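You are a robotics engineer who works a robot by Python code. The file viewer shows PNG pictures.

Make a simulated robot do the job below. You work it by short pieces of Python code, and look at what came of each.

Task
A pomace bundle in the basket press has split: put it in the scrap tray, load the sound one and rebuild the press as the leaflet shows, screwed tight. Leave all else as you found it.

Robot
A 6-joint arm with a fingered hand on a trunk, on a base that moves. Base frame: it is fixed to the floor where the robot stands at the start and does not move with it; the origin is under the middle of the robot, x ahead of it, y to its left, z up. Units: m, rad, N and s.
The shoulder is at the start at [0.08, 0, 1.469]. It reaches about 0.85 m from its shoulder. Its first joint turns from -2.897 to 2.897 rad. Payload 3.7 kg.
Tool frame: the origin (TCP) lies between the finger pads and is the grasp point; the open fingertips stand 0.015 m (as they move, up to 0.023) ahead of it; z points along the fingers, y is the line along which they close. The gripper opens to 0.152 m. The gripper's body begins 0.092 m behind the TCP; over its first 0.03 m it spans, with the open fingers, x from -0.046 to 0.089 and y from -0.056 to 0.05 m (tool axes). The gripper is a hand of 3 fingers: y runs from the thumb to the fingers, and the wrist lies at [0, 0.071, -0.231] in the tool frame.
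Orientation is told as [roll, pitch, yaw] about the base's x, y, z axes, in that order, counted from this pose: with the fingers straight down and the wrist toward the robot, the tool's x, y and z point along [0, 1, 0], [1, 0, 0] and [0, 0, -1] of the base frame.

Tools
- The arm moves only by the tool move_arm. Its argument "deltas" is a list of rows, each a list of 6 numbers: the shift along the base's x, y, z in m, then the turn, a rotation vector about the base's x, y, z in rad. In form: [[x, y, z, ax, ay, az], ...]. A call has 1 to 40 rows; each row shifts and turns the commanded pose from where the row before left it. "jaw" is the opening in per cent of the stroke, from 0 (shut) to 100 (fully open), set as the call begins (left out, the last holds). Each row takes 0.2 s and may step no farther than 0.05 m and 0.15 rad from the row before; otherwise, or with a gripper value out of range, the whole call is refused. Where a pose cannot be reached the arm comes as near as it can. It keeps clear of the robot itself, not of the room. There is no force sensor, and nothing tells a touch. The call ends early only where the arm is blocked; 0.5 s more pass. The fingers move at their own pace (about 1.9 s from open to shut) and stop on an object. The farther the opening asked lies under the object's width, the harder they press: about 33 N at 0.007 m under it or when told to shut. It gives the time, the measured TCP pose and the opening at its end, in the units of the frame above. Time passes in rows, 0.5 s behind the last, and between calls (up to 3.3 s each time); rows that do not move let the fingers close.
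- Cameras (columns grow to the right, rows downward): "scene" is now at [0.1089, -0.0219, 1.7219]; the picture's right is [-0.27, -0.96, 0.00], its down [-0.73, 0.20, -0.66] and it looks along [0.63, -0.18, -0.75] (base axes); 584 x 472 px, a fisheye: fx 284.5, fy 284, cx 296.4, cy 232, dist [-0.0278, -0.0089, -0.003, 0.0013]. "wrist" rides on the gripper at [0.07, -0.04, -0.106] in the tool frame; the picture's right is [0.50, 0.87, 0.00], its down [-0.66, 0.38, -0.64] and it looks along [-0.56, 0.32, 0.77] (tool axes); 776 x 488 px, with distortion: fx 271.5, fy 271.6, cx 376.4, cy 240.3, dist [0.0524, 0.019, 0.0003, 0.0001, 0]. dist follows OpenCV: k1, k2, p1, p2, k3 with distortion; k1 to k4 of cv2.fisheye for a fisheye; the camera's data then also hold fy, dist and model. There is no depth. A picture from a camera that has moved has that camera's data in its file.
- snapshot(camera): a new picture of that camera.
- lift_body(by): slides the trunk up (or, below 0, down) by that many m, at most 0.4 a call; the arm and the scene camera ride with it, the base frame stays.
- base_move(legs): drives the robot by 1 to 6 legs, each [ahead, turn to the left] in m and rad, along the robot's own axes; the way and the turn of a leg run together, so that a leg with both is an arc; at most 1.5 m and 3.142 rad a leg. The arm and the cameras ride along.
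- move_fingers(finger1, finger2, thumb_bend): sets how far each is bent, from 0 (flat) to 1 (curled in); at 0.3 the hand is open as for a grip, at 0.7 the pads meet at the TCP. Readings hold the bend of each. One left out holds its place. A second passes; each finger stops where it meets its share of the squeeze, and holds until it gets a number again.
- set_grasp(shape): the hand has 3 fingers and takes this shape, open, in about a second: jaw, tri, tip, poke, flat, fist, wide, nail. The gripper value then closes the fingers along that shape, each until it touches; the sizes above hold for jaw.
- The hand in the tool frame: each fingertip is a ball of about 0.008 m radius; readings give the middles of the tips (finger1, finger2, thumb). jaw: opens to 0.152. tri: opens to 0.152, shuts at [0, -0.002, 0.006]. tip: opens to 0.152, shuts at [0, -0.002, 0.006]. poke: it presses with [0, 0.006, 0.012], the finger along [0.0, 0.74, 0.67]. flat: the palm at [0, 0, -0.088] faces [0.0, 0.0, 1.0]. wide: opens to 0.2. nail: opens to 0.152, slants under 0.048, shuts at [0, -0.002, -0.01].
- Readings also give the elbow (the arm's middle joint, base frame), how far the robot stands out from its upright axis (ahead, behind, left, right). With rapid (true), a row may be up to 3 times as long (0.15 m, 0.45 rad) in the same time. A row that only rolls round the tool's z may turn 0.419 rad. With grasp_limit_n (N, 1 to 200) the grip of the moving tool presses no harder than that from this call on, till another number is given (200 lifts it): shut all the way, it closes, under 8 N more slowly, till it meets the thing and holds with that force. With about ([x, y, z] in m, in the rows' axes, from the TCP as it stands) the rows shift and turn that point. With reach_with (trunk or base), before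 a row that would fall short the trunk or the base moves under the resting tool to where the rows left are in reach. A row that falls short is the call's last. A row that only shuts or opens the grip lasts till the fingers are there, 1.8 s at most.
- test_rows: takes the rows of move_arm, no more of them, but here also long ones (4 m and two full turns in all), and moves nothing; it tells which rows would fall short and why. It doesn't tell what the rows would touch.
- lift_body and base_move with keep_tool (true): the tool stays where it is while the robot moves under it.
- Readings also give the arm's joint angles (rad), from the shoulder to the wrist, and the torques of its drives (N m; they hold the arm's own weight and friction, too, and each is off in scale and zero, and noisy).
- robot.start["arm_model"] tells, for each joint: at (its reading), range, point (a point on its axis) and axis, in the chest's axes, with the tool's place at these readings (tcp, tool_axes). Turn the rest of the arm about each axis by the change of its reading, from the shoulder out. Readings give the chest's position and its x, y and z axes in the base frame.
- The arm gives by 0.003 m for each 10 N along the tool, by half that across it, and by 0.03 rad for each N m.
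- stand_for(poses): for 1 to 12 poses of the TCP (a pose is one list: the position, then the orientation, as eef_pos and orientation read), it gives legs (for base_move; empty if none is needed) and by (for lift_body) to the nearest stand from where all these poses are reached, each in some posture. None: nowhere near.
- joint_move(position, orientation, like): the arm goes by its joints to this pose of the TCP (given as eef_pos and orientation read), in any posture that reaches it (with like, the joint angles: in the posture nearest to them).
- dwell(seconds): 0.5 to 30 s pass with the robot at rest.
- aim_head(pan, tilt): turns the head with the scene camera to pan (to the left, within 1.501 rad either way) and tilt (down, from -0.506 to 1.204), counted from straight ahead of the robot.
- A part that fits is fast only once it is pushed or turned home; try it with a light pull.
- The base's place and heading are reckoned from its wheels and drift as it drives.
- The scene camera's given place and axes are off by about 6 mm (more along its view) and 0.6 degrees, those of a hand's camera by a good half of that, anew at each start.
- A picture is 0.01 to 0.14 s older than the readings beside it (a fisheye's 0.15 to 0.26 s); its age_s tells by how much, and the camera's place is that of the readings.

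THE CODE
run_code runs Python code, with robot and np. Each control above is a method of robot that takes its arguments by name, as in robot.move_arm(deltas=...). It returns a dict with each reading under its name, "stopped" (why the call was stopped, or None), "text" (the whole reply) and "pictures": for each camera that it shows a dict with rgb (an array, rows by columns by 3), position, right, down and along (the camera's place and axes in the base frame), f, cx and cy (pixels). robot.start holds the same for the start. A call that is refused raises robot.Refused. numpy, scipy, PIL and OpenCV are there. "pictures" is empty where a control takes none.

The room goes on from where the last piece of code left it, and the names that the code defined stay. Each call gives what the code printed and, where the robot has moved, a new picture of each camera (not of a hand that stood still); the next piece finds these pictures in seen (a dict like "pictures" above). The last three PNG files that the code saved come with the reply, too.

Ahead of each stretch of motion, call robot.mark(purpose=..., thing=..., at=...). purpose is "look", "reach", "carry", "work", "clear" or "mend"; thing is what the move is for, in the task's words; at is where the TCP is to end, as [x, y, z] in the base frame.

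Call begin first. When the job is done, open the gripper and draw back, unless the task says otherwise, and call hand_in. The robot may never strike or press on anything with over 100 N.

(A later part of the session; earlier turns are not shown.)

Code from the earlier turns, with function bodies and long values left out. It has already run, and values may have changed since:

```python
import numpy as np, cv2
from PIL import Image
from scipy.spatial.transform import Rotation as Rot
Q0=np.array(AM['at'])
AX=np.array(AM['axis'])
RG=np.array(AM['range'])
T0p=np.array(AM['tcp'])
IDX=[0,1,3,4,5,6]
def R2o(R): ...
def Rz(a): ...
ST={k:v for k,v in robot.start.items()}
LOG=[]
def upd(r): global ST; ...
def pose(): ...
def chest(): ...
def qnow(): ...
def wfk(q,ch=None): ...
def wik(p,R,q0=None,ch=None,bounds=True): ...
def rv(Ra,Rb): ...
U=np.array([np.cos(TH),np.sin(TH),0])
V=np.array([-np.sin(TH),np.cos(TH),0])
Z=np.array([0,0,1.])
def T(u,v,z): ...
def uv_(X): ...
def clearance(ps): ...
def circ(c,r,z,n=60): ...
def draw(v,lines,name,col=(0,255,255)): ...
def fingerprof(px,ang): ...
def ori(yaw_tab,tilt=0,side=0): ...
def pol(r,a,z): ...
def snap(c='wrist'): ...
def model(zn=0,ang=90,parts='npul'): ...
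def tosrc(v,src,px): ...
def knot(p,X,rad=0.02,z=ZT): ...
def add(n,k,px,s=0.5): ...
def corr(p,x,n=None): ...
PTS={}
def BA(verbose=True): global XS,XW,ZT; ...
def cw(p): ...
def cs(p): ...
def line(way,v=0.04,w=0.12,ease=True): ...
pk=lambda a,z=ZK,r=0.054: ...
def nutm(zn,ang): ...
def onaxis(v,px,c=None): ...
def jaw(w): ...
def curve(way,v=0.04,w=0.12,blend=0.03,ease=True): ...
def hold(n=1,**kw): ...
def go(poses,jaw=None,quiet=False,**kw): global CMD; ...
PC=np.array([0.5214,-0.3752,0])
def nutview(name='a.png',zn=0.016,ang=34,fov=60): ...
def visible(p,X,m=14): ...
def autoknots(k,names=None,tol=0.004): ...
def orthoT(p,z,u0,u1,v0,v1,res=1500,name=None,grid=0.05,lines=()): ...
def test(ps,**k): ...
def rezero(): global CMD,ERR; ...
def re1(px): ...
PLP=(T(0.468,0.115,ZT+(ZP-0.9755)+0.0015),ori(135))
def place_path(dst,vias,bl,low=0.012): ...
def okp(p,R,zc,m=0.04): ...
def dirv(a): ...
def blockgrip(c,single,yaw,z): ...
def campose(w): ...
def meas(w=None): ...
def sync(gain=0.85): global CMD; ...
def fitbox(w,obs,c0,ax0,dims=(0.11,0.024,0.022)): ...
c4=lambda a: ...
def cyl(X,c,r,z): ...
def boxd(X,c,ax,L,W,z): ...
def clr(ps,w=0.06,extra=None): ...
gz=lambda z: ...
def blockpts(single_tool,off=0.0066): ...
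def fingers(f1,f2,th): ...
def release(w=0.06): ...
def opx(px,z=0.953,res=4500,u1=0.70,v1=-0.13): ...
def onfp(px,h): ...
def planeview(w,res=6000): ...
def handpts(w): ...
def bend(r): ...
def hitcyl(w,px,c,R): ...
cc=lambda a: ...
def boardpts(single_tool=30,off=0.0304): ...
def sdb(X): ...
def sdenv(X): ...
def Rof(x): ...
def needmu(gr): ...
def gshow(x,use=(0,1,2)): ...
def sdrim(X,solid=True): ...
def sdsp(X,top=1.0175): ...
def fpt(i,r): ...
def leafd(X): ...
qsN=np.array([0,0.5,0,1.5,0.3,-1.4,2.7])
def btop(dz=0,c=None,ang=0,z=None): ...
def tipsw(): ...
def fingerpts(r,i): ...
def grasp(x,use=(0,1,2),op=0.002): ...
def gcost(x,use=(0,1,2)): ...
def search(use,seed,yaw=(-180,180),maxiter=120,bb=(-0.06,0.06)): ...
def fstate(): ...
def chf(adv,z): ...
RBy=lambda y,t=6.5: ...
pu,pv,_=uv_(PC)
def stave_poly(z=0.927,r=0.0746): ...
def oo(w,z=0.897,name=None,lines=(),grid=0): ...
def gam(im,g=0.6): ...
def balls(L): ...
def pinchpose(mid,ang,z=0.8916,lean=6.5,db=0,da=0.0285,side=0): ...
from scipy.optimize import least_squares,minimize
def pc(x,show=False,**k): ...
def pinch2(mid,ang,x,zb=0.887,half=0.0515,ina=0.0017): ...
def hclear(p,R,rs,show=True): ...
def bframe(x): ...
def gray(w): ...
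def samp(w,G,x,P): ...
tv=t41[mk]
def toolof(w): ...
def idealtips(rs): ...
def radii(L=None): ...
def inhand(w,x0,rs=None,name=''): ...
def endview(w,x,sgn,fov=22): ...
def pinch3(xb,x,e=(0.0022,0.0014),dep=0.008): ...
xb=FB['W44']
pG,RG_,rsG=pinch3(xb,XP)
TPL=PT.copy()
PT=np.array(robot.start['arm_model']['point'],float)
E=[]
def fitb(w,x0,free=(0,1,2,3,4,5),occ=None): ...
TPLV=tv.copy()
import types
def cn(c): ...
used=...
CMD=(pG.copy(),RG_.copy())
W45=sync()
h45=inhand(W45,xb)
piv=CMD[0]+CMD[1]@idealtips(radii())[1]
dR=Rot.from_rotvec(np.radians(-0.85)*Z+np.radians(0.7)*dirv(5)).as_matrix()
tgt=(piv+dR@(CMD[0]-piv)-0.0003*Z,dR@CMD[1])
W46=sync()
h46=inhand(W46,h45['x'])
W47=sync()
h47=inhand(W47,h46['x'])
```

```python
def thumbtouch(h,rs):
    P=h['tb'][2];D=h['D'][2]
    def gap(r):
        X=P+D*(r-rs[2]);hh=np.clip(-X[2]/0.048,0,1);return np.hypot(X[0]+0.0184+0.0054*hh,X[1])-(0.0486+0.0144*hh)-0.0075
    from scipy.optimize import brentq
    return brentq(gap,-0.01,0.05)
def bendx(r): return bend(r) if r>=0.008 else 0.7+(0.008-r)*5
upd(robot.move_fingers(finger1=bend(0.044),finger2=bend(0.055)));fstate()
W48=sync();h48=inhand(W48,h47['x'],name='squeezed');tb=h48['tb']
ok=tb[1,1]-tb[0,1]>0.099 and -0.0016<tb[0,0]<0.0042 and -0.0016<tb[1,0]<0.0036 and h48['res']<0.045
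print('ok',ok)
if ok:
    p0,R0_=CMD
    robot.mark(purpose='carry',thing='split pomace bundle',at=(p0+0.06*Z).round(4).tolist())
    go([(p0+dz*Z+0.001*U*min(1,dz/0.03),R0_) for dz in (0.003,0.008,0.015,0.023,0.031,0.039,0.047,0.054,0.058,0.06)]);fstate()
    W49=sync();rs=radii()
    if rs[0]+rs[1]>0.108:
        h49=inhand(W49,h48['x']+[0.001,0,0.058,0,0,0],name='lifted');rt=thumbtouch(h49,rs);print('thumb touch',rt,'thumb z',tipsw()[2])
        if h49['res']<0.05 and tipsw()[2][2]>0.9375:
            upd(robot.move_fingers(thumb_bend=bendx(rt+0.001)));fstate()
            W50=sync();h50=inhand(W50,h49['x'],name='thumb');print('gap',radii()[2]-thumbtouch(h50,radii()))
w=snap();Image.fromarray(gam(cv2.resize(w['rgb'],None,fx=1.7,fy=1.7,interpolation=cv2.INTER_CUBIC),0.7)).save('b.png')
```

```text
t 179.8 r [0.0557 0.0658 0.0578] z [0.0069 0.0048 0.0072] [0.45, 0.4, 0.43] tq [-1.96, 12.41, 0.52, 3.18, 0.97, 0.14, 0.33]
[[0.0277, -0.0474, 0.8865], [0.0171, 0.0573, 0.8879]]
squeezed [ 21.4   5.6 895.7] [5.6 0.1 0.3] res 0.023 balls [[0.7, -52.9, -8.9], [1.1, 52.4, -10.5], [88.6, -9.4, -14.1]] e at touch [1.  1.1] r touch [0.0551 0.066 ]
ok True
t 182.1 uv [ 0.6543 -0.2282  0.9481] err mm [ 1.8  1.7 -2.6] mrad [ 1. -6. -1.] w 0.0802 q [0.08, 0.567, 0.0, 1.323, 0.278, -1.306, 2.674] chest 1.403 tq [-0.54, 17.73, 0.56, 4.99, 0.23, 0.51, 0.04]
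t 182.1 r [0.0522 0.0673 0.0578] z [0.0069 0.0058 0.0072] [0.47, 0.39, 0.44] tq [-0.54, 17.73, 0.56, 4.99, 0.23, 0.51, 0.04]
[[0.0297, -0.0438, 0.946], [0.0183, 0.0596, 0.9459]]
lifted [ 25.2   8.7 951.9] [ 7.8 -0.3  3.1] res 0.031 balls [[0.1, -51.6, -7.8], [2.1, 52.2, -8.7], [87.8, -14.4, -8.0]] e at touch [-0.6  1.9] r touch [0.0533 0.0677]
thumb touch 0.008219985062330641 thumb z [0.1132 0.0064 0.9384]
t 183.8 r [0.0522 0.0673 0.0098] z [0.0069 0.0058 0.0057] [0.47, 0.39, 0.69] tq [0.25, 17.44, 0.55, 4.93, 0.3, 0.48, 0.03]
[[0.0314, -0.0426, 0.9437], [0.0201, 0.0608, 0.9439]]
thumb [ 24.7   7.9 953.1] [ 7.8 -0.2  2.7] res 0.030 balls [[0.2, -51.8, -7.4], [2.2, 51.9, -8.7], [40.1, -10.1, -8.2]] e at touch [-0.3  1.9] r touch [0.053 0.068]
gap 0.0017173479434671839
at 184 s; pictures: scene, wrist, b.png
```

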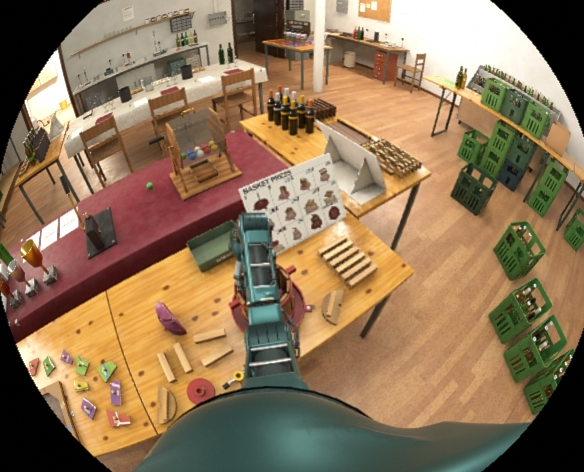

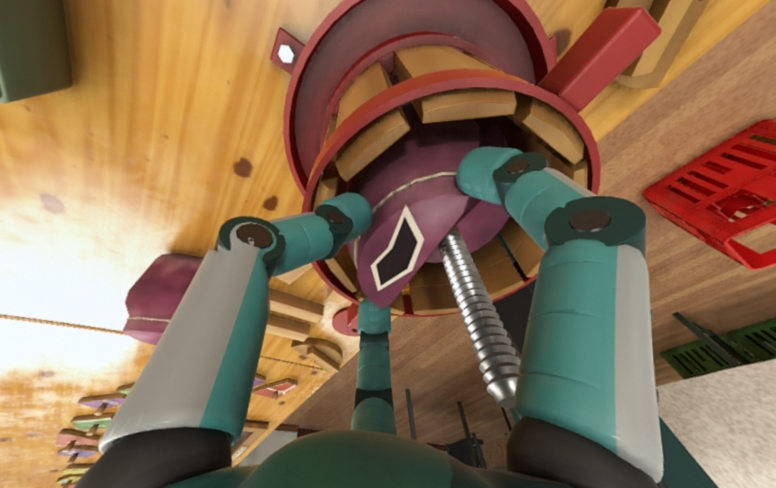

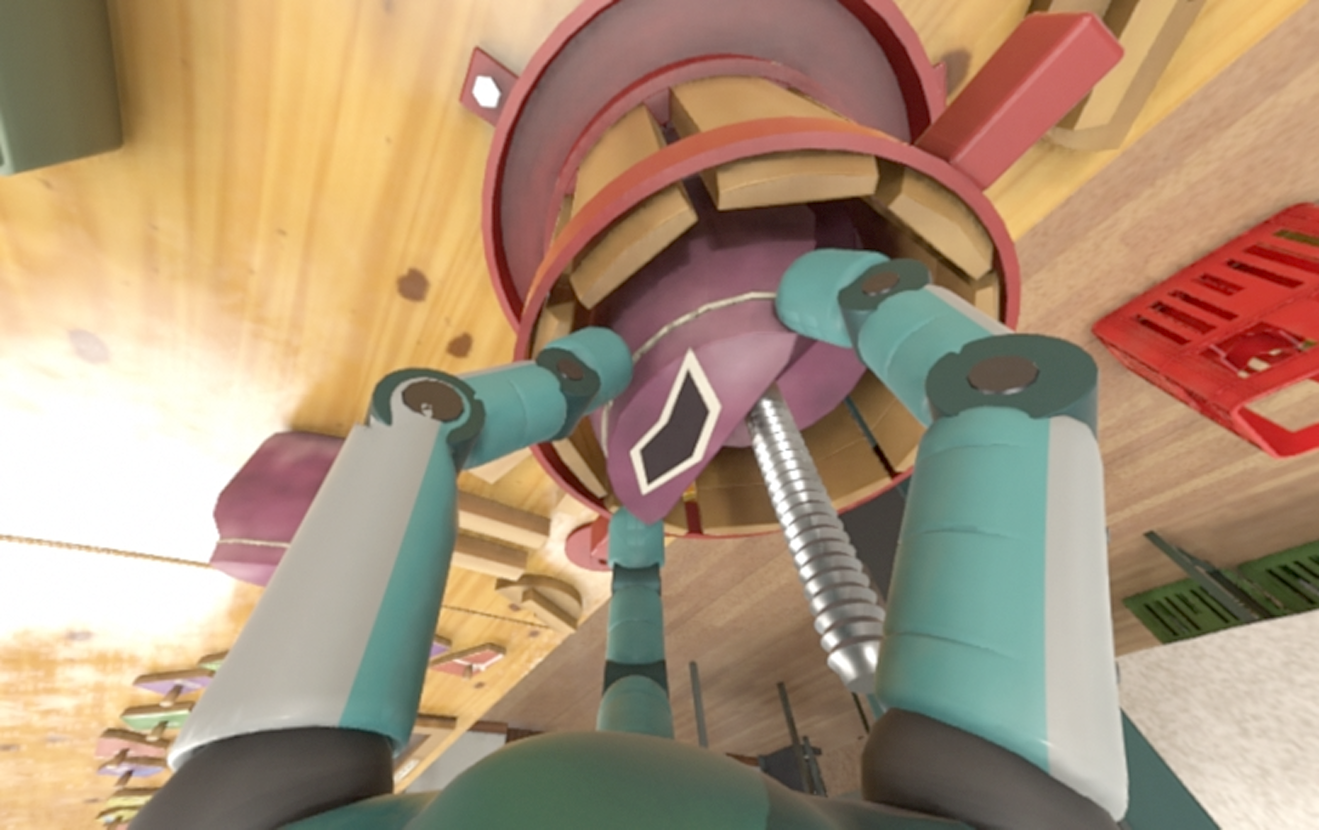

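```python
bx,by,bh=ST['robot x, y, heading'];print(bx,by,bh,ST['chest position'],ST['stands out'])
hd=np.array([np.cos(bh),np.sin(bh),0]);print(uv_(hd))
c0,C0=chest()
def chat(adv,z): return (np.r_[(c0+adv*hd)[:2],z],C0)
Rt=Rz(np.radians(7))@CMD[1]
def armclear(q,ch):
    _,_,pts=wfk(q,ch);P=np.vstack([np.linspace(a,b,10) for a,b in zip(pts[1:-1],pts[2:])])
    sp=np.hypot(np.hypot(*(P-PC)[:,:2].T),np.maximum(P[:,2]-1.017,0)).min()
    return sp,pts[2]
for adv in (0.20,0.215,0.23):
  for cz in (1.40,1.37,1.34,1.31):
    o=[]
    for zz in (1.06,0.95,0.856):
        q,e=wik(T(0.955,-0.195,zz),Rt,qnow(),chat(adv,cz));m=np.min(np.minimum(q-RG[:,0],RG[:,1]-q)[IDX]);o.append('%.4f m%.2f q4 %.2f sp %.3f'%(e,m,q[3],armclear(q,chat(adv,cz))[0]))
    print(adv,cz,' | '.join(o))
for u in (0.70,0.73,0.755):
    q,e=wik(T(u,-0.122,1.06),Rt);print(u,e,q.round(2))
```

```text
0.0846 -0.0297 -0.601 [0.0878, -0.0285, 1.4025] [0.701, 0.268, 0.304, 0.304]
[ 0.9401 -0.3409  0.    ]
0.2 1.4 0.0000 m0.20 q4 1.03 sp 0.227 | 0.0000 m0.29 q4 0.70 sp 0.210 | 0.0187 m0.20 q4 0.24 sp 0.194
0.2 1.37 0.0000 m0.18 q4 1.07 sp 0.211 | 0.0000 m0.25 q4 0.83 sp 0.185 | 0.0077 m0.20 q4 0.24 sp 0.192
0.2 1.34 0.0000 m0.17 q4 1.10 sp 0.197 | 0.0000 m0.23 q4 0.92 sp 0.163 | 0.0000 m0.36 q4 0.42 sp 0.173
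0.2 1.31 0.0000 m0.15 q4 1.11 sp 0.186 | 0.0000 m0.21 q4 0.99 sp 0.144 | 0.0000 m0.29 q4 0.67 sp 0.138
0.215 1.4 0.0000 m0.18 q4 1.15 sp 0.213 | 0.0000 m0.26 q4 0.87 sp 0.192 | 0.0089 m0.20 q4 0.24 sp 0.200
0.215 1.37 0.0000 m0.16 q4 1.19 sp 0.198 | 0.0000 m0.23 q4 0.97 sp 0.169 | 0.0000 m0.37 q4 0.43 sp 0.181
0.215 1.34 0.0000 m0.15 q4 1.21 sp 0.185 | 0.0000 m0.21 q4 1.05 sp 0.148 | 0.0000 m0.30 q4 0.70 sp 0.146
0.215 1.31 0.0000 m0.14 q4 1.22 sp 0.176 | 0.0000 m0.19 q4 1.12 sp 0.132 | 0.0000 m0.26 q4 0.85 sp 0.121
0.23 1.4 0.0000 m0.16 q4 1.25 sp 0.201 | 0.0000 m0.24 q4 1.00 sp 0.177 | 0.0000 m0.31 q4 0.35 sp 0.197
0.23 1.37 0.0000 m0.15 q4 1.29 sp 0.187 | 0.0000 m0.21 q4 1.09 sp 0.155 | 0.0000 m0.31 q4 0.70 sp 0.156
0.23 1.34 0.0000 m0.14 q4 1.31 sp 0.176 | 0.0000 m0.19 q4 1.17 sp 0.136 | 0.0000 m0.27 q4 0.87 sp 0.129
0.23 1.31 0.0000 m0.12 q4 1.32 sp 0.168 | 0.0000 m0.18 q4 1.22 sp 0.122 | 0.0000 m0.24 q4 0.99 sp 0.108
0.7 5.968741352383519e-08 [-0.15  0.72  0.    1.48  0.21 -1.58  2.84]
0.73 9.856136686060442e-11 [-0.16  0.8   0.    1.3   0.2  -1.49  2.83]
0.755 2.1684683856931944e-08 [-0.17  0.89  0.    1.13  0.2  -1.4   2.82]
at 184 s; pictures: none, as the robot has not moved
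```

```python
p0,R0_=CMD
top=p0+T(0.003,-0.002,1.053-p0[2]);end=T(0.735,-0.11,1.062)
ps=[(p0+T(0.003,-0.002,0)*min(1,dz/0.03)+dz*Z,R0_) for dz in (0.003,0.008,0.016,0.025,0.035,0.046,0.058,0.070,0.082,0.093)]
ps+=curve([ps[-1],(top+0.006*Z,R0_),(end,Rt)],v=0.017,w=0.03,blend=0.009,ease=False)
ps=ps[:-1]+[((ps[-2][0]*0.35+0.65*end),ps[-1][1]),(end,Rt)]
for p,R in ps: print(uv_(p-PC).round(3),end=' ')
print()
if test(ps):
    robot.mark(purpose='carry',thing='split pomace bundle',at=T(0.96,-0.19,0.856).round(4).tolist())
    go(ps);fstate()
    W51=sync()
    dxy=uv_(CMD[0]-p0)
    h51=inhand(W51,h50['x']+[dxy[0]+0.0005,dxy[1]-0.003,dxy[2],np.radians(7),0,0],name='out')
```

```text
[0.056 0.003 0.953] [0.057 0.003 0.958] [0.057 0.002 0.966] [0.058 0.001 0.975] [0.059 0.001 0.985] [0.059 0.001 0.996] [0.059 0.001 1.008] [0.059 0.001 1.02 ] [0.059 0.001 1.032] [0.059 0.001 1.043] [0.06  0.003 1.057] [0.069 0.016 1.059] [0.077 0.03  1.06 ] [0.086 0.043 1.06 ] [0.094 0.056 1.06 ] [0.102 0.07  1.061] [0.111 0.083 1.061] [0.119 0.096 1.061] [0.128 0.109 1.062] [0.133 0.118 1.062] [0.136 0.123 1.062] 
21 rows; every row is in reach | q end [-0.18  0.82  0.    1.29  0.19 -1.48  2.85] ikerr 0.0000 margin 0.152
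t 188.3 uv [ 0.7334 -0.1084  1.0612] err mm [-1.1  1.9 -0.8] mrad [-2.  3. -8.] w 0.0421 q [-0.185, 0.815, 0.0, 1.283, 0.182, -1.477, 2.855] chest 1.403 tq [-0.55, 19.8, 0.54, 4.5, 0.06, 0.75, 0.05]
t 188.3 r [0.0507 0.0673 0.0098] z [0.0081 0.0058 0.0057] [0.47, 0.39, 0.69] tq [-0.55, 19.8, 0.54, 4.5, 0.06, 0.75, 0.05]
[[0.1177, 0.0753, 1.0558], [0.0937, 0.175, 1.0571]]
out [ 104.   125.8 1063.7] [15.5 -2.   7.4] res 0.028 balls [[0.3, -51.0, -6.8], [3.5, 51.4, -7.5], [40.0, -11.4, -4.0]] e at touch [-0.8  3. ] r touch [0.0525 0.0685]
at 188 s; pictures: scene, wrist
```

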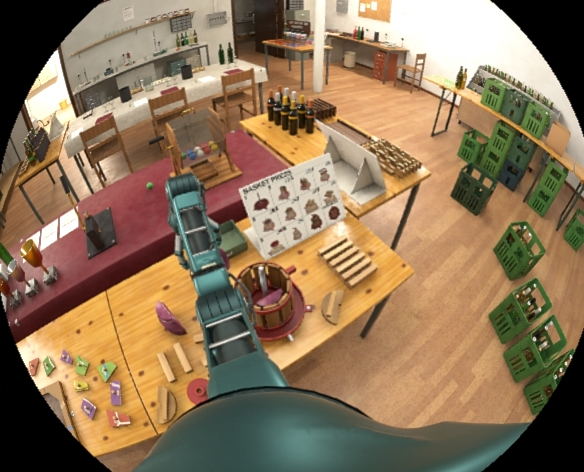

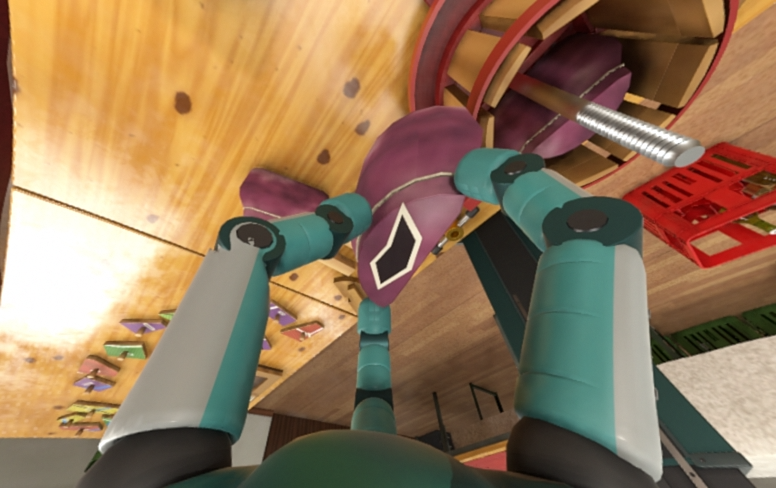

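```python
p0,R0_=CMD
o_,Rb_=bframe(h51['x'])
Rb2=np.c_[dirv(21),dirv(111),Z];Rb2=Rot.from_rotvec(np.radians(0.5)*dirv(111)).as_matrix()@Rb2
dR=Rb2@Rb_.T;o2=T(0.703,-0.062,0.857)
pS=o2+dR@(p0-o_);RS=dR@R0_
print(uv_(pS).round(4),np.degrees(R2o(RS)).round(1))
ps=curve([CMD,(pS+0.12*Z,RS),(pS+0.014*Z,RS)],v=0.032,w=0.06,blend=0.04)+[(pS+0.006*Z,RS),(pS+0.0015*Z,RS),(pS-0.0005*Z,RS)]
BP=np.array([(e,n,z) for z,s in ((0,1),(-0.048,1.33),(-0.07,1.33),(-0.117,1)) for e,n in [(-0.0038*s-0.004*(s>1),-0.037*s),(-0.0038*s-0.004*(s>1),0.037*s),(-0.005*(s>1),0.0445*s),(-0.005*(s>1),-0.0445*s),(0.031*s,0)]])
BT=(o_+BP@Rb_.T-p0)@R0_
for p,R in ps:
    X=p+BT@R.T;print(uv_(p).round(3),'basket %.3f'%np.minimum(np.minimum(cyl(X,PC,0.088,0.927),boxd(X,PC,V,0.24,0.016,0.925)),cyl(X,PC,0.13,0.80)).min())
if test(ps):
    robot.mark(purpose='mend',thing='split pomace bundle',at=pS.round(4).tolist())
    go(ps);fstate()
    W52=sync();h52=inhand(W52,[0.703-pu,-0.062-pv,0.857,np.radians(21),0,0.01],name='down')
```

```text
[ 0.7347 -0.061   0.8583] [   0.     4.1 -179.9]
[ 0.734 -0.102  1.049] basket 0.047
[ 0.734 -0.088  1.024] basket 0.061
[ 0.735 -0.074  0.999] basket 0.066
[ 0.735 -0.065  0.972] basket 0.068
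[ 0.735 -0.061  0.944] basket 0.052
[ 0.735 -0.061  0.915] basket 0.046
[ 0.735 -0.061  0.887] basket 0.038
[ 0.735 -0.061  0.872] basket 0.035
[ 0.735 -0.061  0.864] basket 0.035
[ 0.735 -0.061  0.86 ] basket 0.035
[ 0.735 -0.061  0.858] basket 0.035
11 rows; every row is in reach | q end [-0.24  0.63  0.    0.82  0.37 -0.75  2.61] ikerr 0.0000 margin 0.153
t 190.8 uv [ 0.732  -0.0623  0.8633] err mm [-2.9 -0.6  5.5] mrad [4. 7. 3.] w 0.0411 q [-0.241, 0.646, 0.0, 0.815, 0.363, -0.766, 2.609] chest 1.405 tq [-0.45, 13.82, 0.43, 3.44, 0.19, 0.72, -0.02]
t 190.8 r [0.0509 0.0671 0.0098] z [0.007  0.0057 0.0057] [0.48, 0.39, 0.69] tq [-0.45, 13.82, 0.43, 3.44, 0.19, 0.72, -0.02]
[[0.1229, 0.1227, 0.849], [0.0888, 0.2191, 0.8496]]
down [102.9 170.3 863.7] [21.6 -1.4  4.3] res 0.032 balls [[0.4, -52.2, -7.6], [4.7, 50.2, -8.0], [40.3, -12.6, -2.2]] e at touch [0.2 3.7] r touch [0.0513 0.0696]
at 191 s; pictures: scene, wrist
```

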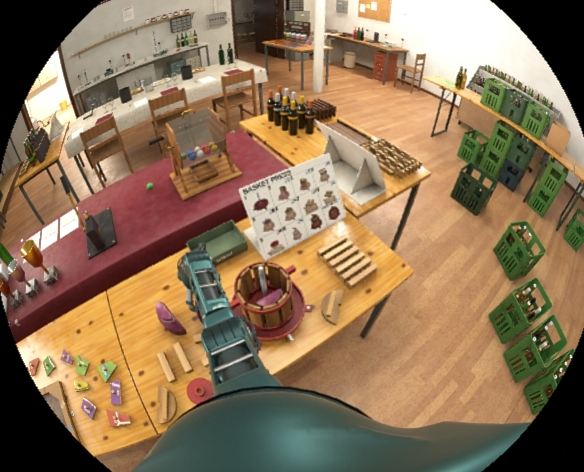

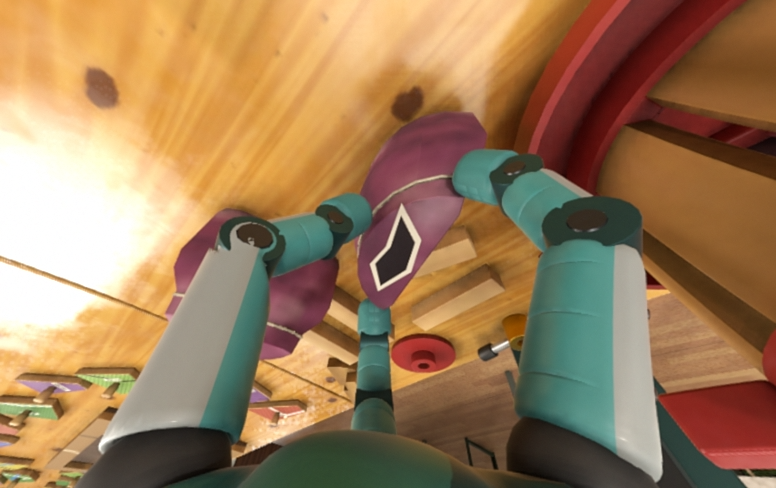

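```python
fingers(bend(0.064),bend(0.076),bend(0.036))
W53=sync();h53=inhand(W53,h52['x']+[-0.006,-0.002,-0.003,0,0,-0.07],name='free');print(uv_(CMD[0]).round(4))
```

```text
t 191.9 tips r [0.066  0.0778 0.0374] z [0.0061 0.0061 0.0064] bend [0.4, 0.34, 0.55] w 0.0752
free [ 93.8 167.  861.2] [21.6 -0.  -0.3] res 0.032 balls [[1.1, -64.5, -10.0], [9.1, 59.9, -10.7], [77.3, -15.5, -5.6]] e at touch [ 9.9 12.4] r touch [0.0511 0.0697]
[ 0.7338 -0.0616  0.8601]
at 192 s; pictures: scene, wrist
```

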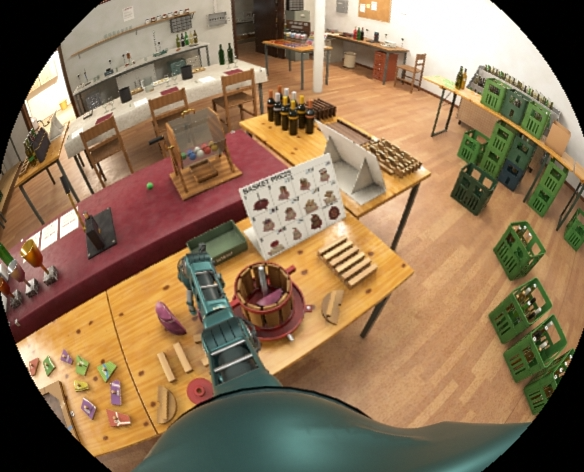

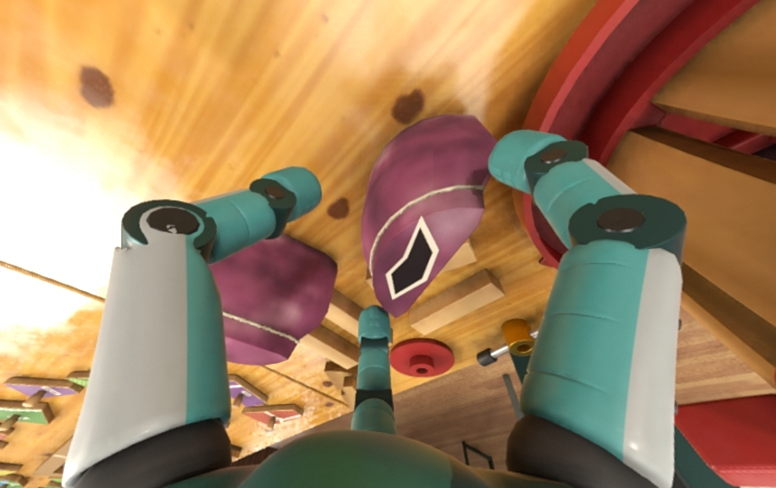

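```python
o_,Rb_=bframe([*h53['x'][:4],0,0])
R3=Rot.from_rotvec(np.radians(-2)*Rb_[:,1]).as_matrix()@ori(180+np.degrees(h53['x'][3]))
p3=o_+Rb_@np.array([0.0135,0,-0.016])
ps=line([CMD,(p3,R3)],v=0.012,w=0.05)
if test(ps):
    robot.mark(purpose='reach',thing='split pomace bundle',at=p3.round(4).tolist())
    go(ps)
    fingers(bend(0.0565),bend(0.0565),bend(0.031))
    W54=sync();h54=inhand(W54,h53['x'],name='pre');print('thumb touch',thumbtouch(h54,radii()))
```

```text
4 rows; every row is in reach | q end [-0.22  0.57  0.    0.9   0.44 -0.85  2.46] ikerr 0.0000 margin 0.431
t 193.7 uv [ 0.7072 -0.0607  0.8437] err mm [ 2.  -0.5 -1.5] mrad [ 0. -3. -5.] w 0.0751 q [-0.225, 0.567, 0.0, 0.895, 0.443, -0.84, 2.454] chest 1.403 tq [-0.54, 14.91, 0.46, 3.55, 0.32, 0.58, -0.02]
t 194.6 tips r [0.0578 0.0578 0.0309] z [0.0061 0.0058 0.0055] bend [0.44, 0.44, 0.58] w 0.0633
pre [ 93.7 167.2 860.5] [21.5  0.2  0. ] res 0.035 balls [[-14.6, -50.1, -24.4], [-14.2, 49.9, -24.7], [45.3, -0.3, -22.3]] e at touch [-16.  -15.7] r touch [0.0605 0.0607]
thumb touch 0.027466706267494225
at 195 s; pictures: scene, wrist
```

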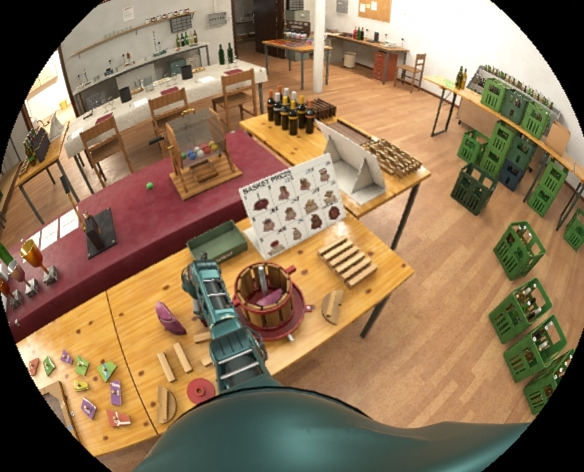

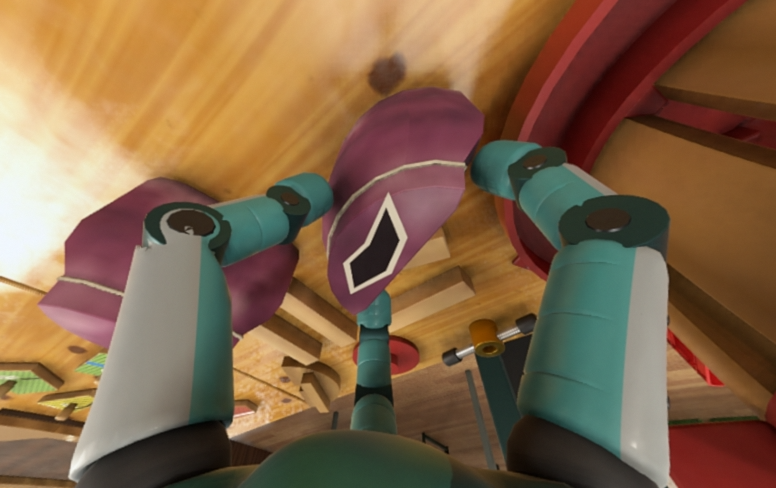

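```python
fingers(bend(0.044),bend(0.044),bend(0.017))
W55=sync();h55=inhand(W55,h54['x'],name='closed')
if h55['res']<0.05 and abs(np.degrees(h55['x'][5]))<6:
    robot.mark(purpose='carry',thing='split pomace bundle',at=T(0.95,-0.19,0.848).round(4).tolist())
    p0,R0_=CMD;R4=Rz(np.radians(-6))@R0_;p4=T(0.722,-0.085,0.935)
    ps=[(p0+0.004*Z,R0_)]+curve([(p0+0.004*Z,R0_),(p0+0.04*Z,R0_),(p4,R4)],v=0.022,w=0.05,blend=0.03)
    if test(ps):
        go(ps);fstate();W56=sync();d=uv_(CMD[0]-p0)
        h56=inhand(W56,h55['x']+[d[0],d[1]+0.0015,d[2],np.radians(-6),0,0],name='up')
```

```text
t 195.8 tips r [0.0513 0.0503 0.0222] z [0.0079 0.0067 0.0085] bend [0.48, 0.48, 0.65] w 0.0492
closed [ 92.7 166.8 860.3] [21.4  0.2  0.1] res 0.034 balls [[-10.7, -44.7, -22.7], [-10.0, 43.3, -23.0], [37.2, -0.4, -20.9]] e at touch [-15.3 -15.3] r touch [0.0603 0.0609]
7 rows; every row is in reach | q end [-0.19  0.6   0.    1.19  0.31 -1.11  2.68] ikerr 0.0000 margin 0.320
t 197.7 uv [ 0.7224 -0.0853  0.9343] err mm [ 0.3 -0.4 -0.7] mrad [5. 4. 0.] w 0.0486 q [-0.192, 0.606, 0.0, 1.173, 0.316, -1.112, 2.679] chest 1.403 tq [0.29, 18.26, 0.46, 5.29, 0.48, 0.84, 0.06]
t 197.7 r [0.0513 0.0503 0.0212] z [0.0079 0.0067 0.0078] [0.48, 0.48, 0.65] tq [0.29, 18.26, 0.46, 5.29, 0.48, 0.84, 0.06]
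[[0.1102, 0.0983, 0.926], [0.0881, 0.1835, 0.9273]]
up [108.6 143.1 949.3] [15.4  0.6 -0.7] res 0.033 balls [[-10.4, -44.6, -22.0], [-9.7, 43.4, -22.3], [36.6, -0.3, -21.1]] e at touch [-15.  -14.9] r touch [0.0604 0.0608]
at 198 s; pictures: scene, wrist
```

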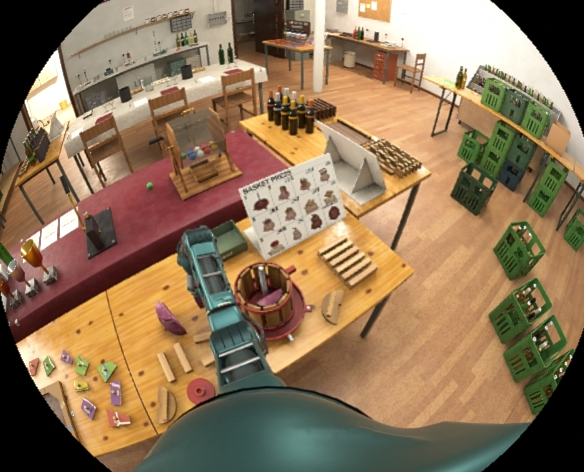

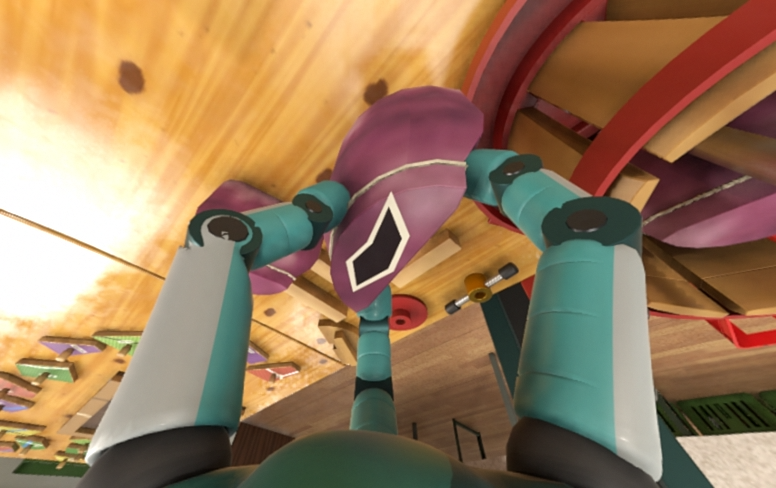

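```python
BASE0=np.array(ST['robot x, y, heading']);CH0=chest()
r=upd(robot.base_move(legs=[[0.24,0]]));print(r['text'])
CMD=pose();W57=sync();S57=cs(snap('scene'))
print(uv_(CMD[0]))
TRAY=np.array([T(0.888,-0.097,0.797),T(1.025,-0.097,0.797),T(1.025,-0.311,0.797),T(0.888,-0.311,0.797),T(0.888,-0.097,0.797)])
orthoT(W57,0.797,0.83,1.09,-0.36,-0.04,res=3000,name='a.png',grid=0.02,lines=[TRAY])
```

```text
time_s: 199.9
eef_pos: [0.8718, -0.3973, 0.9318]
orientation: [-0.007, 0.033, -3.13]
grip_width: 0.0485
shape: fingers
bend: [0.48, 0.48, 0.65]
fingertips: [[0.0442, 0.026, 0.0079], [-0.0438, 0.0248, 0.0067], [-0.0001, -0.0212, 0.0078]]
joint angles: [-0.194, 0.607, 0.0, 1.169, 0.316, -1.11, 2.679]
joint torques: [-0.09, 18.6, 0.61, 4.97, 0.56, 0.89, 0.0]
elbow: [0.5487, -0.2936, 1.1438]
trunk travel left (down, up): [-0.764, 0.076]
robot x, y, heading: [0.2769, -0.1622, -0.601]
stands out: [0.722, 0.268, 0.304, 0.304]
chest position: [0.281, -0.1603, 1.4027]
chest axes: [[0.823, -0.5681, -0.0024], [0.5681, 0.823, -0.0002], [0.0021, -0.0012, 1.0]]
head pan, tilt: [-0.271, 0.853]
[ 0.9433 -0.1667  0.9319]
at 200 s; pictures: scene, wrist, a.png
```

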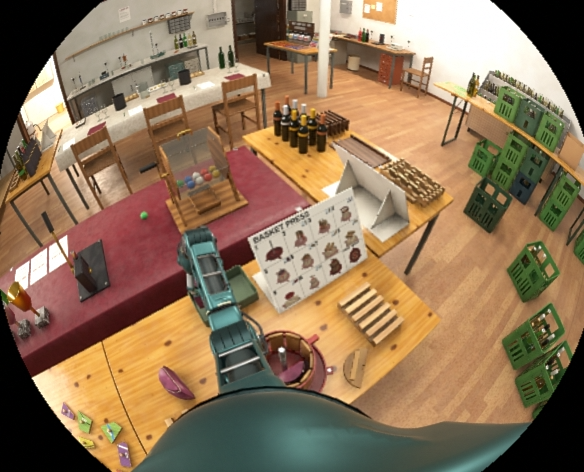

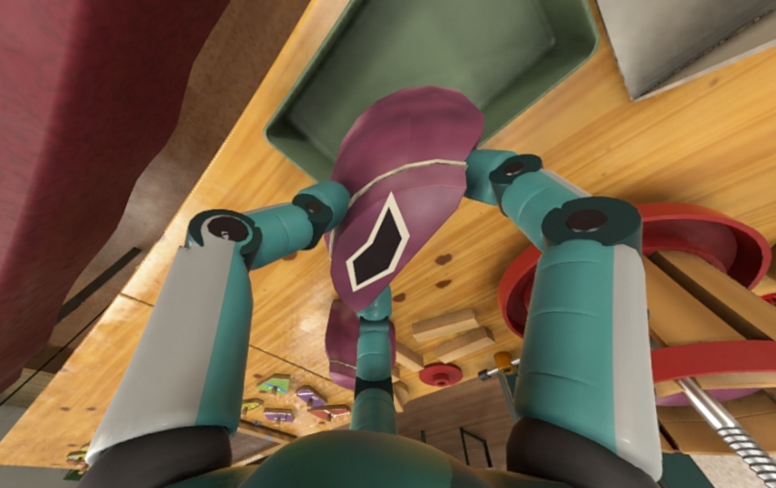

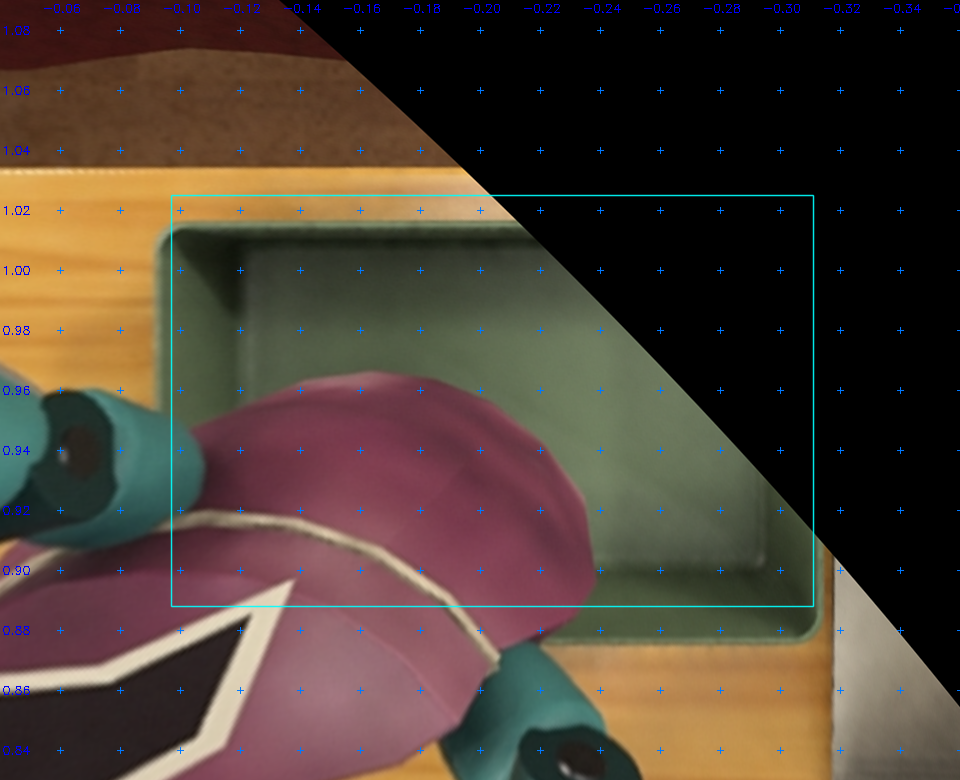

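```python
p0,R0_=CMD;pT=T(0.944,-0.198,0.8455)
ps=curve([CMD,(pT+0.06*Z,R0_),(pT+0.012*Z,R0_)],v=0.025,w=0.05,blend=0.02)+[(pT+0.004*Z,R0_),(pT,R0_)]
if test(ps):
    robot.mark(purpose='carry',thing='split pomace bundle',at=pT.round(4).tolist())
    go(ps);fstate();W58=sync();d=uv_(CMD[0]-p0)
    xg=np.array([uv_(CMD[0])[0]-pu-0.015,uv_(CMD[0])[1]-pv-0.004,CMD[0][2]+0.015,np.radians(15.4),0,0])
    h58=inhand(W58,xg,name='tray')
```

```text
7 rows; every row is in reach | q end [-0.13  0.69  0.    0.67  0.48 -0.75  2.41] ikerr 0.0000 margin 0.352
t 201.6 uv [ 0.9429 -0.1977  0.8502] err mm [-1.   0.6  4.7] mrad [-6. -0.  1.] w 0.0485 q [-0.133, 0.691, 0.0, 0.684, 0.468, -0.759, 2.419] chest 1.403 tq [-0.57, 16.15, 0.66, 3.86, 0.47, 0.44, 0.11]
t 201.6 r [0.0513 0.0503 0.0212] z [0.0079 0.0067 0.0078] [0.48, 0.48, 0.65] tq [-0.57, 16.15, 0.66, 3.86, 0.47, 0.44, 0.11]
[[0.332, -0.0146, 0.8364], [0.3101, 0.0706, 0.8383]]
tray [329.5  30.9 865.3] [15.4  0.3 -1. ] res 0.039 balls [[-10.6, -44.2, -22.2], [-9.8, 43.8, -22.2], [36.4, -0.0, -21.4]] e at touch [-15.5 -14.8] r touch [0.0608 0.0604]
at 202 s; pictures: scene, wrist
```

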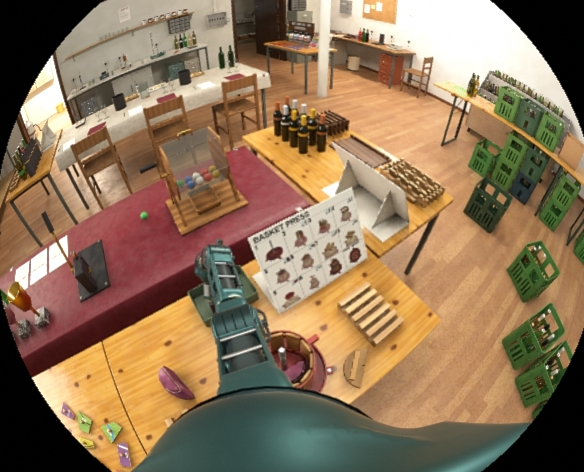

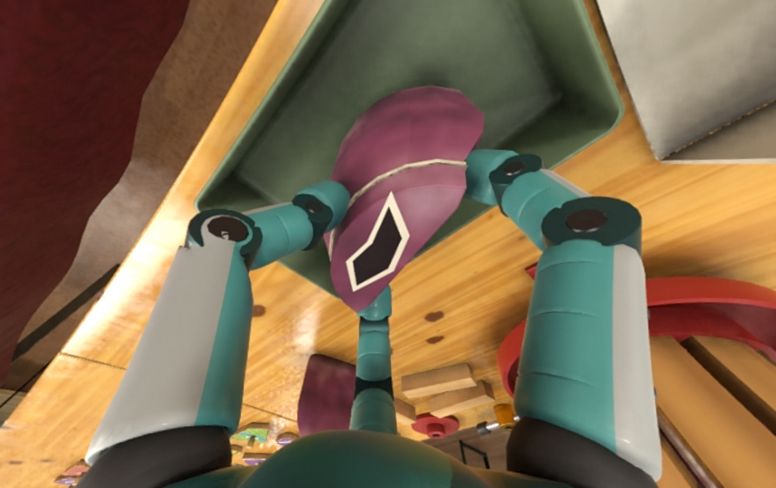

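```python
c0,C0=CH0
def chat(adv,z): return (np.r_[(c0+adv*hd)[:2],z],C0)
def Rlean(yaw,lean): return Rot.from_rotvec(np.radians(lean)*dirv(yaw-90)).as_matrix()@ori(yaw)
def feas(p,R,ch,q0):
    q,e=wik(p,R,q0,ch);m=np.min(np.minimum(q-RG[:,0],RG[:,1]-q)[IDX]);return e,m,q
for adv in (0,0.03,0.06,0.10,0.24):
    for cz in (1.46,1.40,1.36,1.32):
        ch_=chat(adv,cz);o=[]
        for nm,p,R in (('sp',T(0.731,0.113,0.857),Rlean(282,3)),('spUp',T(0.731,0.113,0.93),Rlean(282,3)),('hov',T(pu+0.056,pv,1.06),Rlean(180,4)),('in',T(pu+0.054,pv,0.892),Rlean(180,4))):
            e,m,q=feas(p,R,ch_,np.array([0,0.6,0,1.1,0.9,-0.9,1.6]) if nm[0]=='s' else qsN)
            o.append('%s %s'%(nm,'m%.2f q4 %.2f q5 %.2f'%(m,q[3],q[4]) if e<1e-4 else 'NO %.3f'%e))
        print(adv,cz,' | '.join(o))
```

```text
0 1.46 sp NO 0.061 | spUp NO 0.033 | hov m0.24 q4 1.41 q5 0.25 | in m0.44 q4 0.82 q5 0.33
0 1.4 sp NO 0.038 | spUp NO 0.016 | hov m0.20 q4 1.51 q5 0.25 | in m0.34 q4 1.12 q5 0.28
0 1.36 sp NO 0.025 | spUp NO 0.006 | hov m0.18 q4 1.55 q5 0.25 | in m0.30 q4 1.26 q5 0.26
0 1.32 sp NO 0.014 | spUp m0.37 q4 0.40 q5 0.64 | hov m0.15 q4 1.57 q5 0.26 | in m0.27 q4 1.36 q5 0.25
0.03 1.46 sp NO 0.045 | spUp NO 0.017 | hov m0.23 q4 1.57 q5 0.25 | in m0.40 q4 1.05 q5 0.31
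0.03 1.4 sp NO 0.022 | spUp m0.31 q4 0.34 q5 0.65 | hov m0.19 q4 1.66 q5 0.26 | in m0.33 q4 1.30 q5 0.27
0.03 1.36 sp NO 0.009 | spUp m0.37 q4 0.69 q5 0.65 | hov m0.16 q4 1.70 q5 0.26 | in m0.29 q4 1.43 q5 0.26
0.03 1.32 sp m0.42 q4 0.45 q5 0.65 | spUp m0.25 q4 0.84 q5 0.66 | hov m0.09 q4 1.72 q5 0.27 | in m0.25 q4 1.53 q5 0.26
0.06 1.46 sp NO 0.029 | spUp NO 0.002 | hov m0.22 q4 1.72 q5 0.26 | in m0.38 q4 1.23 q5 0.30
0.06 1.4 sp NO 0.006 | spUp m0.40 q4 0.81 q5 0.65 | hov m0.17 q4 1.81 q5 0.26 | in m0.31 q4 1.46 q5 0.27
0.06 1.36 sp m0.53 q4 0.61 q5 0.65 | spUp m0.28 q4 0.97 q5 0.66 | hov m0.11 q4 1.85 q5 0.27 | in m0.28 q4 1.58 q5 0.26
0.06 1.32 sp m0.38 q4 0.84 q5 0.65 | spUp m0.17 q4 1.08 q5 0.67 | hov m0.01 q4 1.87 q5 0.28 | in m0.24 q4 1.67 q5 0.26
0.1 1.46 sp NO 0.010 | spUp m0.51 q4 0.84 q5 0.65 | hov m0.21 q4 1.89 q5 0.26 | in m0.37 q4 1.43 q5 0.29
0.1 1.4 sp m0.56 q4 0.76 q5 0.65 | spUp m0.31 q4 1.10 q5 0.65 | hov m0.13 q4 1.98 q5 0.27 | in m0.31 q4 1.64 q5 0.27
0.1 1.36 sp m0.41 q4 0.97 q5 0.65 | spUp m0.20 q4 1.22 q5 0.67 | hov m0.01 q4 2.02 q5 0.29 | in m0.27 q4 1.75 q5 0.26
0.1 1.32 sp m0.29 q4 1.13 q5 0.65 | spUp m0.11 q4 1.31 q5 0.69 | hov NO 0.021 | in m0.23 q4 1.85 q5 0.26
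0.24 1.46 sp m0.63 q4 1.21 q5 0.64 | spUp m0.40 q4 1.51 q5 0.62 | hov m0.15 q4 2.40 q5 0.31 | in m0.42 q4 1.91 q5 0.32
0.24 1.4 sp m0.44 q4 1.46 q5 0.62 | spUp m0.23 q4 1.69 q5 0.64 | hov NO 0.017 | in m0.34 q4 2.12 q5 0.30
0.24 1.36 sp m0.32 q4 1.60 q5 0.63 | spUp m0.12 q4 1.78 q5 0.66 | hov NO 0.044 | in m0.29 q4 2.24 q5 0.30
0.24 1.32 sp m0.21 q4 1.71 q5 0.64 | spUp m0.02 q4 1.86 q5 0.70 | hov NO 0.072 | in m0.22 q4 2.34 q5 0.30
at 202 s; pictures: none, as the robot has not moved
```

```python
def yawmap(p,ch_,step=10,mm=0.03):
    sh=ch_[0]+ch_[1]@PT[1];az=np.degrees(np.arctan2(*uv_(p-sh)[1::-1]));out={}
    for fam,sg in (('neg',1),('pos',-1)):
        ok=[];q=np.array([np.radians(-az-20),0.5,0,1.3,0.6*sg,-1.1,2.0*sg])
        y0=int(round((az-120*sg)/step)*step);e,m,qm=feas(p,ori(y0),ch_,q)
        for dr in (1,-1):
            q=qm
            for k in range(0 if dr==1 else 1,9*10//step+1):
                y=y0+dr*k*step;e,m,q2=feas(p,ori(y),ch_,q)
                if e<1e-4 and m>mm and q2[3]>0.3 and q2[6]*sg>0: ok.append(y%360 if sg==1 else y);q=q2
        out[fam]=(min(ok),max(ok),len(ok)) if ok else None
    return round(az),out
LOC={'BN':T(0.476,0.2505,0.775),'BF':T(0.485,-0.426,0.776),'UN':T(0.545,0.002,0.76),'UF':T(0.6,0.111,0.76),'LR':T(0.624,-0.007,0.76),'LL':T(0.595,0.182,0.76),'plate':T(0.468,0.115,0.7645),'nut':T(0.448,-0.024,0.754),'p.93':PC+0.93*Z,'p.99':PC+0.99*Z,'p1.06':PC+1.06*Z}
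import time;t0=time.time()
for adv,cz in ((0.10,1.40),(0.10,1.47),(0.0,1.40)):
    print('adv',adv,'chest',cz)
    for k,p in LOC.items(): print('  ',k,yawmap(p,chat(adv,cz)))
print(time.time()-t0)
```

```text
adv 0.1 chest 1.4
   BN (56, {'neg': (0, 350, 15), 'pos': (90, 220, 14)})
   BF (-58, {'neg': (130, 230, 11), 'pos': (10, 110, 11)})
   UN (13, {'neg': (200, 330, 14), 'pos': (60, 180, 13)})
   UF (27, {'neg': (220, 350, 14), 'pos': (60, 200, 15)})
   LR (9, {'neg': (200, 340, 15), 'pos': (40, 180, 15)})
   LL (36, {'neg': (230, 320, 10), 'pos': (110, 210, 11)})
   plate (41, {'neg': (230, 350, 13), 'pos': (90, 210, 13)})
   nut (12, {'neg': (200, 320, 13), 'pos': (70, 180, 12)})
   p.93 (-26, {'neg': (170, 240, 8), 'pos': (70, 140, 8)})
   p.99 (-26, {'neg': (170, 220, 6), 'pos': (90, 140, 6)})
   p1.06 (-26, {'neg': (170, 190, 3), 'pos': (120, 130, 2)})
adv 0.1 chest 1.47
   BN (56, {'neg': (240, 320, 9), 'pos': (150, 230, 9)})
   BF (-58, {'neg': (130, 170, 5), 'pos': None})
   UN (13, {'neg': (200, 340, 15), 'pos': (40, 180, 15)})
   UF (27, {'neg': (220, 280, 7), 'pos': (140, 200, 7)})
   LR (9, {'neg': (200, 270, 8), 'pos': (110, 180, 8)})
   LL (36, {'neg': None, 'pos': None})
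   plate (41, {'neg': (0, 350, 15), 'pos': (70, 210, 15)})
   nut (12, {'neg': (200, 340, 15), 'pos': (40, 180, 15)})
   p.93 (-26, {'neg': (170, 260, 10), 'pos': (50, 140, 10)})
   p.99 (-26, {'neg': (170, 240, 8), 'pos': (70, 140, 8)})
   p1.06 (-26, {'neg': (170, 220, 6), 'pos': (90, 140, 6)})
adv 0.0 chest 1.4
   BN (42, {'neg': (230, 340, 12), 'pos': (110, 210, 11)})
   BF (-51, {'neg': None, 'pos': None})
   UN (5, {'neg': (200, 340, 15), 'pos': (40, 170, 14)})
   UF (18, {'neg': (210, 270, 7), 'pos': (130, 190, 7)})
   LR (3, {'neg': (190, 250, 7), 'pos': (110, 170, 7)})
   LL (26, {'neg': None, 'pos': (150, 200, 6)})
   plate (26, {'neg': (0, 350, 15), 'pos': (60, 200, 15)})
   nut (2, {'neg': (190, 320, 14), 'pos': (40, 170, 14)})
   p.93 (-25, {'neg': (170, 260, 10), 'pos': (50, 140, 10)})
   p.99 (-25, {'neg': (170, 240, 8), 'pos': (70, 140, 8)})
   p1.06 (-25, {'neg': (170, 220, 6), 'pos': (90, 140, 6)})
54.23148202896118
at 202 s; pictures: none, as the robot has not moved
```

```python
def outline(midw,a,z):
    e=dirv(a);n=np.cross(Z,e)
    pts=[(-0.0038,-0.037),(-0.0038,0.037)]+[(-0.0184+0.0486*np.cos(t),0.0486*np.sin(t)*0.99) for t in np.linspace(1.183,-1.183,13)]+[(-0.0038,-0.037)]
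    return np.array([np.r_[midw[:2],z]+x*e+y*n for x,y in pts])
SPM=T(0.7368,0.0846,0.86)
print({k:uv_(v).round(3).tolist() for k,v in PTS.items()} if isinstance(PTS,dict) else PTS)
kn=[np.atleast_2d(v) for v in PTS.values()]
big=dict(W57);big.update(rgb=gam(cv2.resize(W57['rgb'],None,fx=2,fy=2,interpolation=cv2.INTER_CUBIC),0.8),f=W57['f']*2,fy=W57['fy']*2,cx=W57['cx']*2+0.5,cy=W57['cy']*2+0.5)
draw(big,kn+[outline(SPM,102,0.86),np.array([PC+0.8*Z,PC+1.0173*Z]),circ(PLP[0],0.048,0.748)],'a.png')
orthoT(S57,0.86,0.64,0.84,-0.02,0.2,res=4000,name='b.png',grid=0.02,lines=[outline(SPM,102,0.86)])
```

```text
{'A': [0.721, 0.01, 0.74], 'B': [0.699, -0.065, 0.74], 'B2': [0.743, -0.097, 0.74], 'E': [0.906, 0.062, 0.74], 'F': [0.501, 0.297, 0.74], 'G': [0.438, 0.364, 0.739], 'H': [0.493, 0.115, 0.74], 'C': [0.753, -0.477, 0.74], 'D': [0.664, -0.434, 0.74], 'J': [0.623, 0.291, 0.74], 'K': [0.892, 0.29, 0.74], 'nut': [0.598, -0.233, 1.027], 'Lknob': [0.599, -0.178, 1.018], 'ubR': [0.555, -0.287, 0.975], 'ubL': [0.556, -0.177, 0.974], 'lbRR': [0.544, -0.277, 0.948], 'lbRL': [0.545, -0.251, 0.947]}
at 202 s; pictures: a.png, b.png
```

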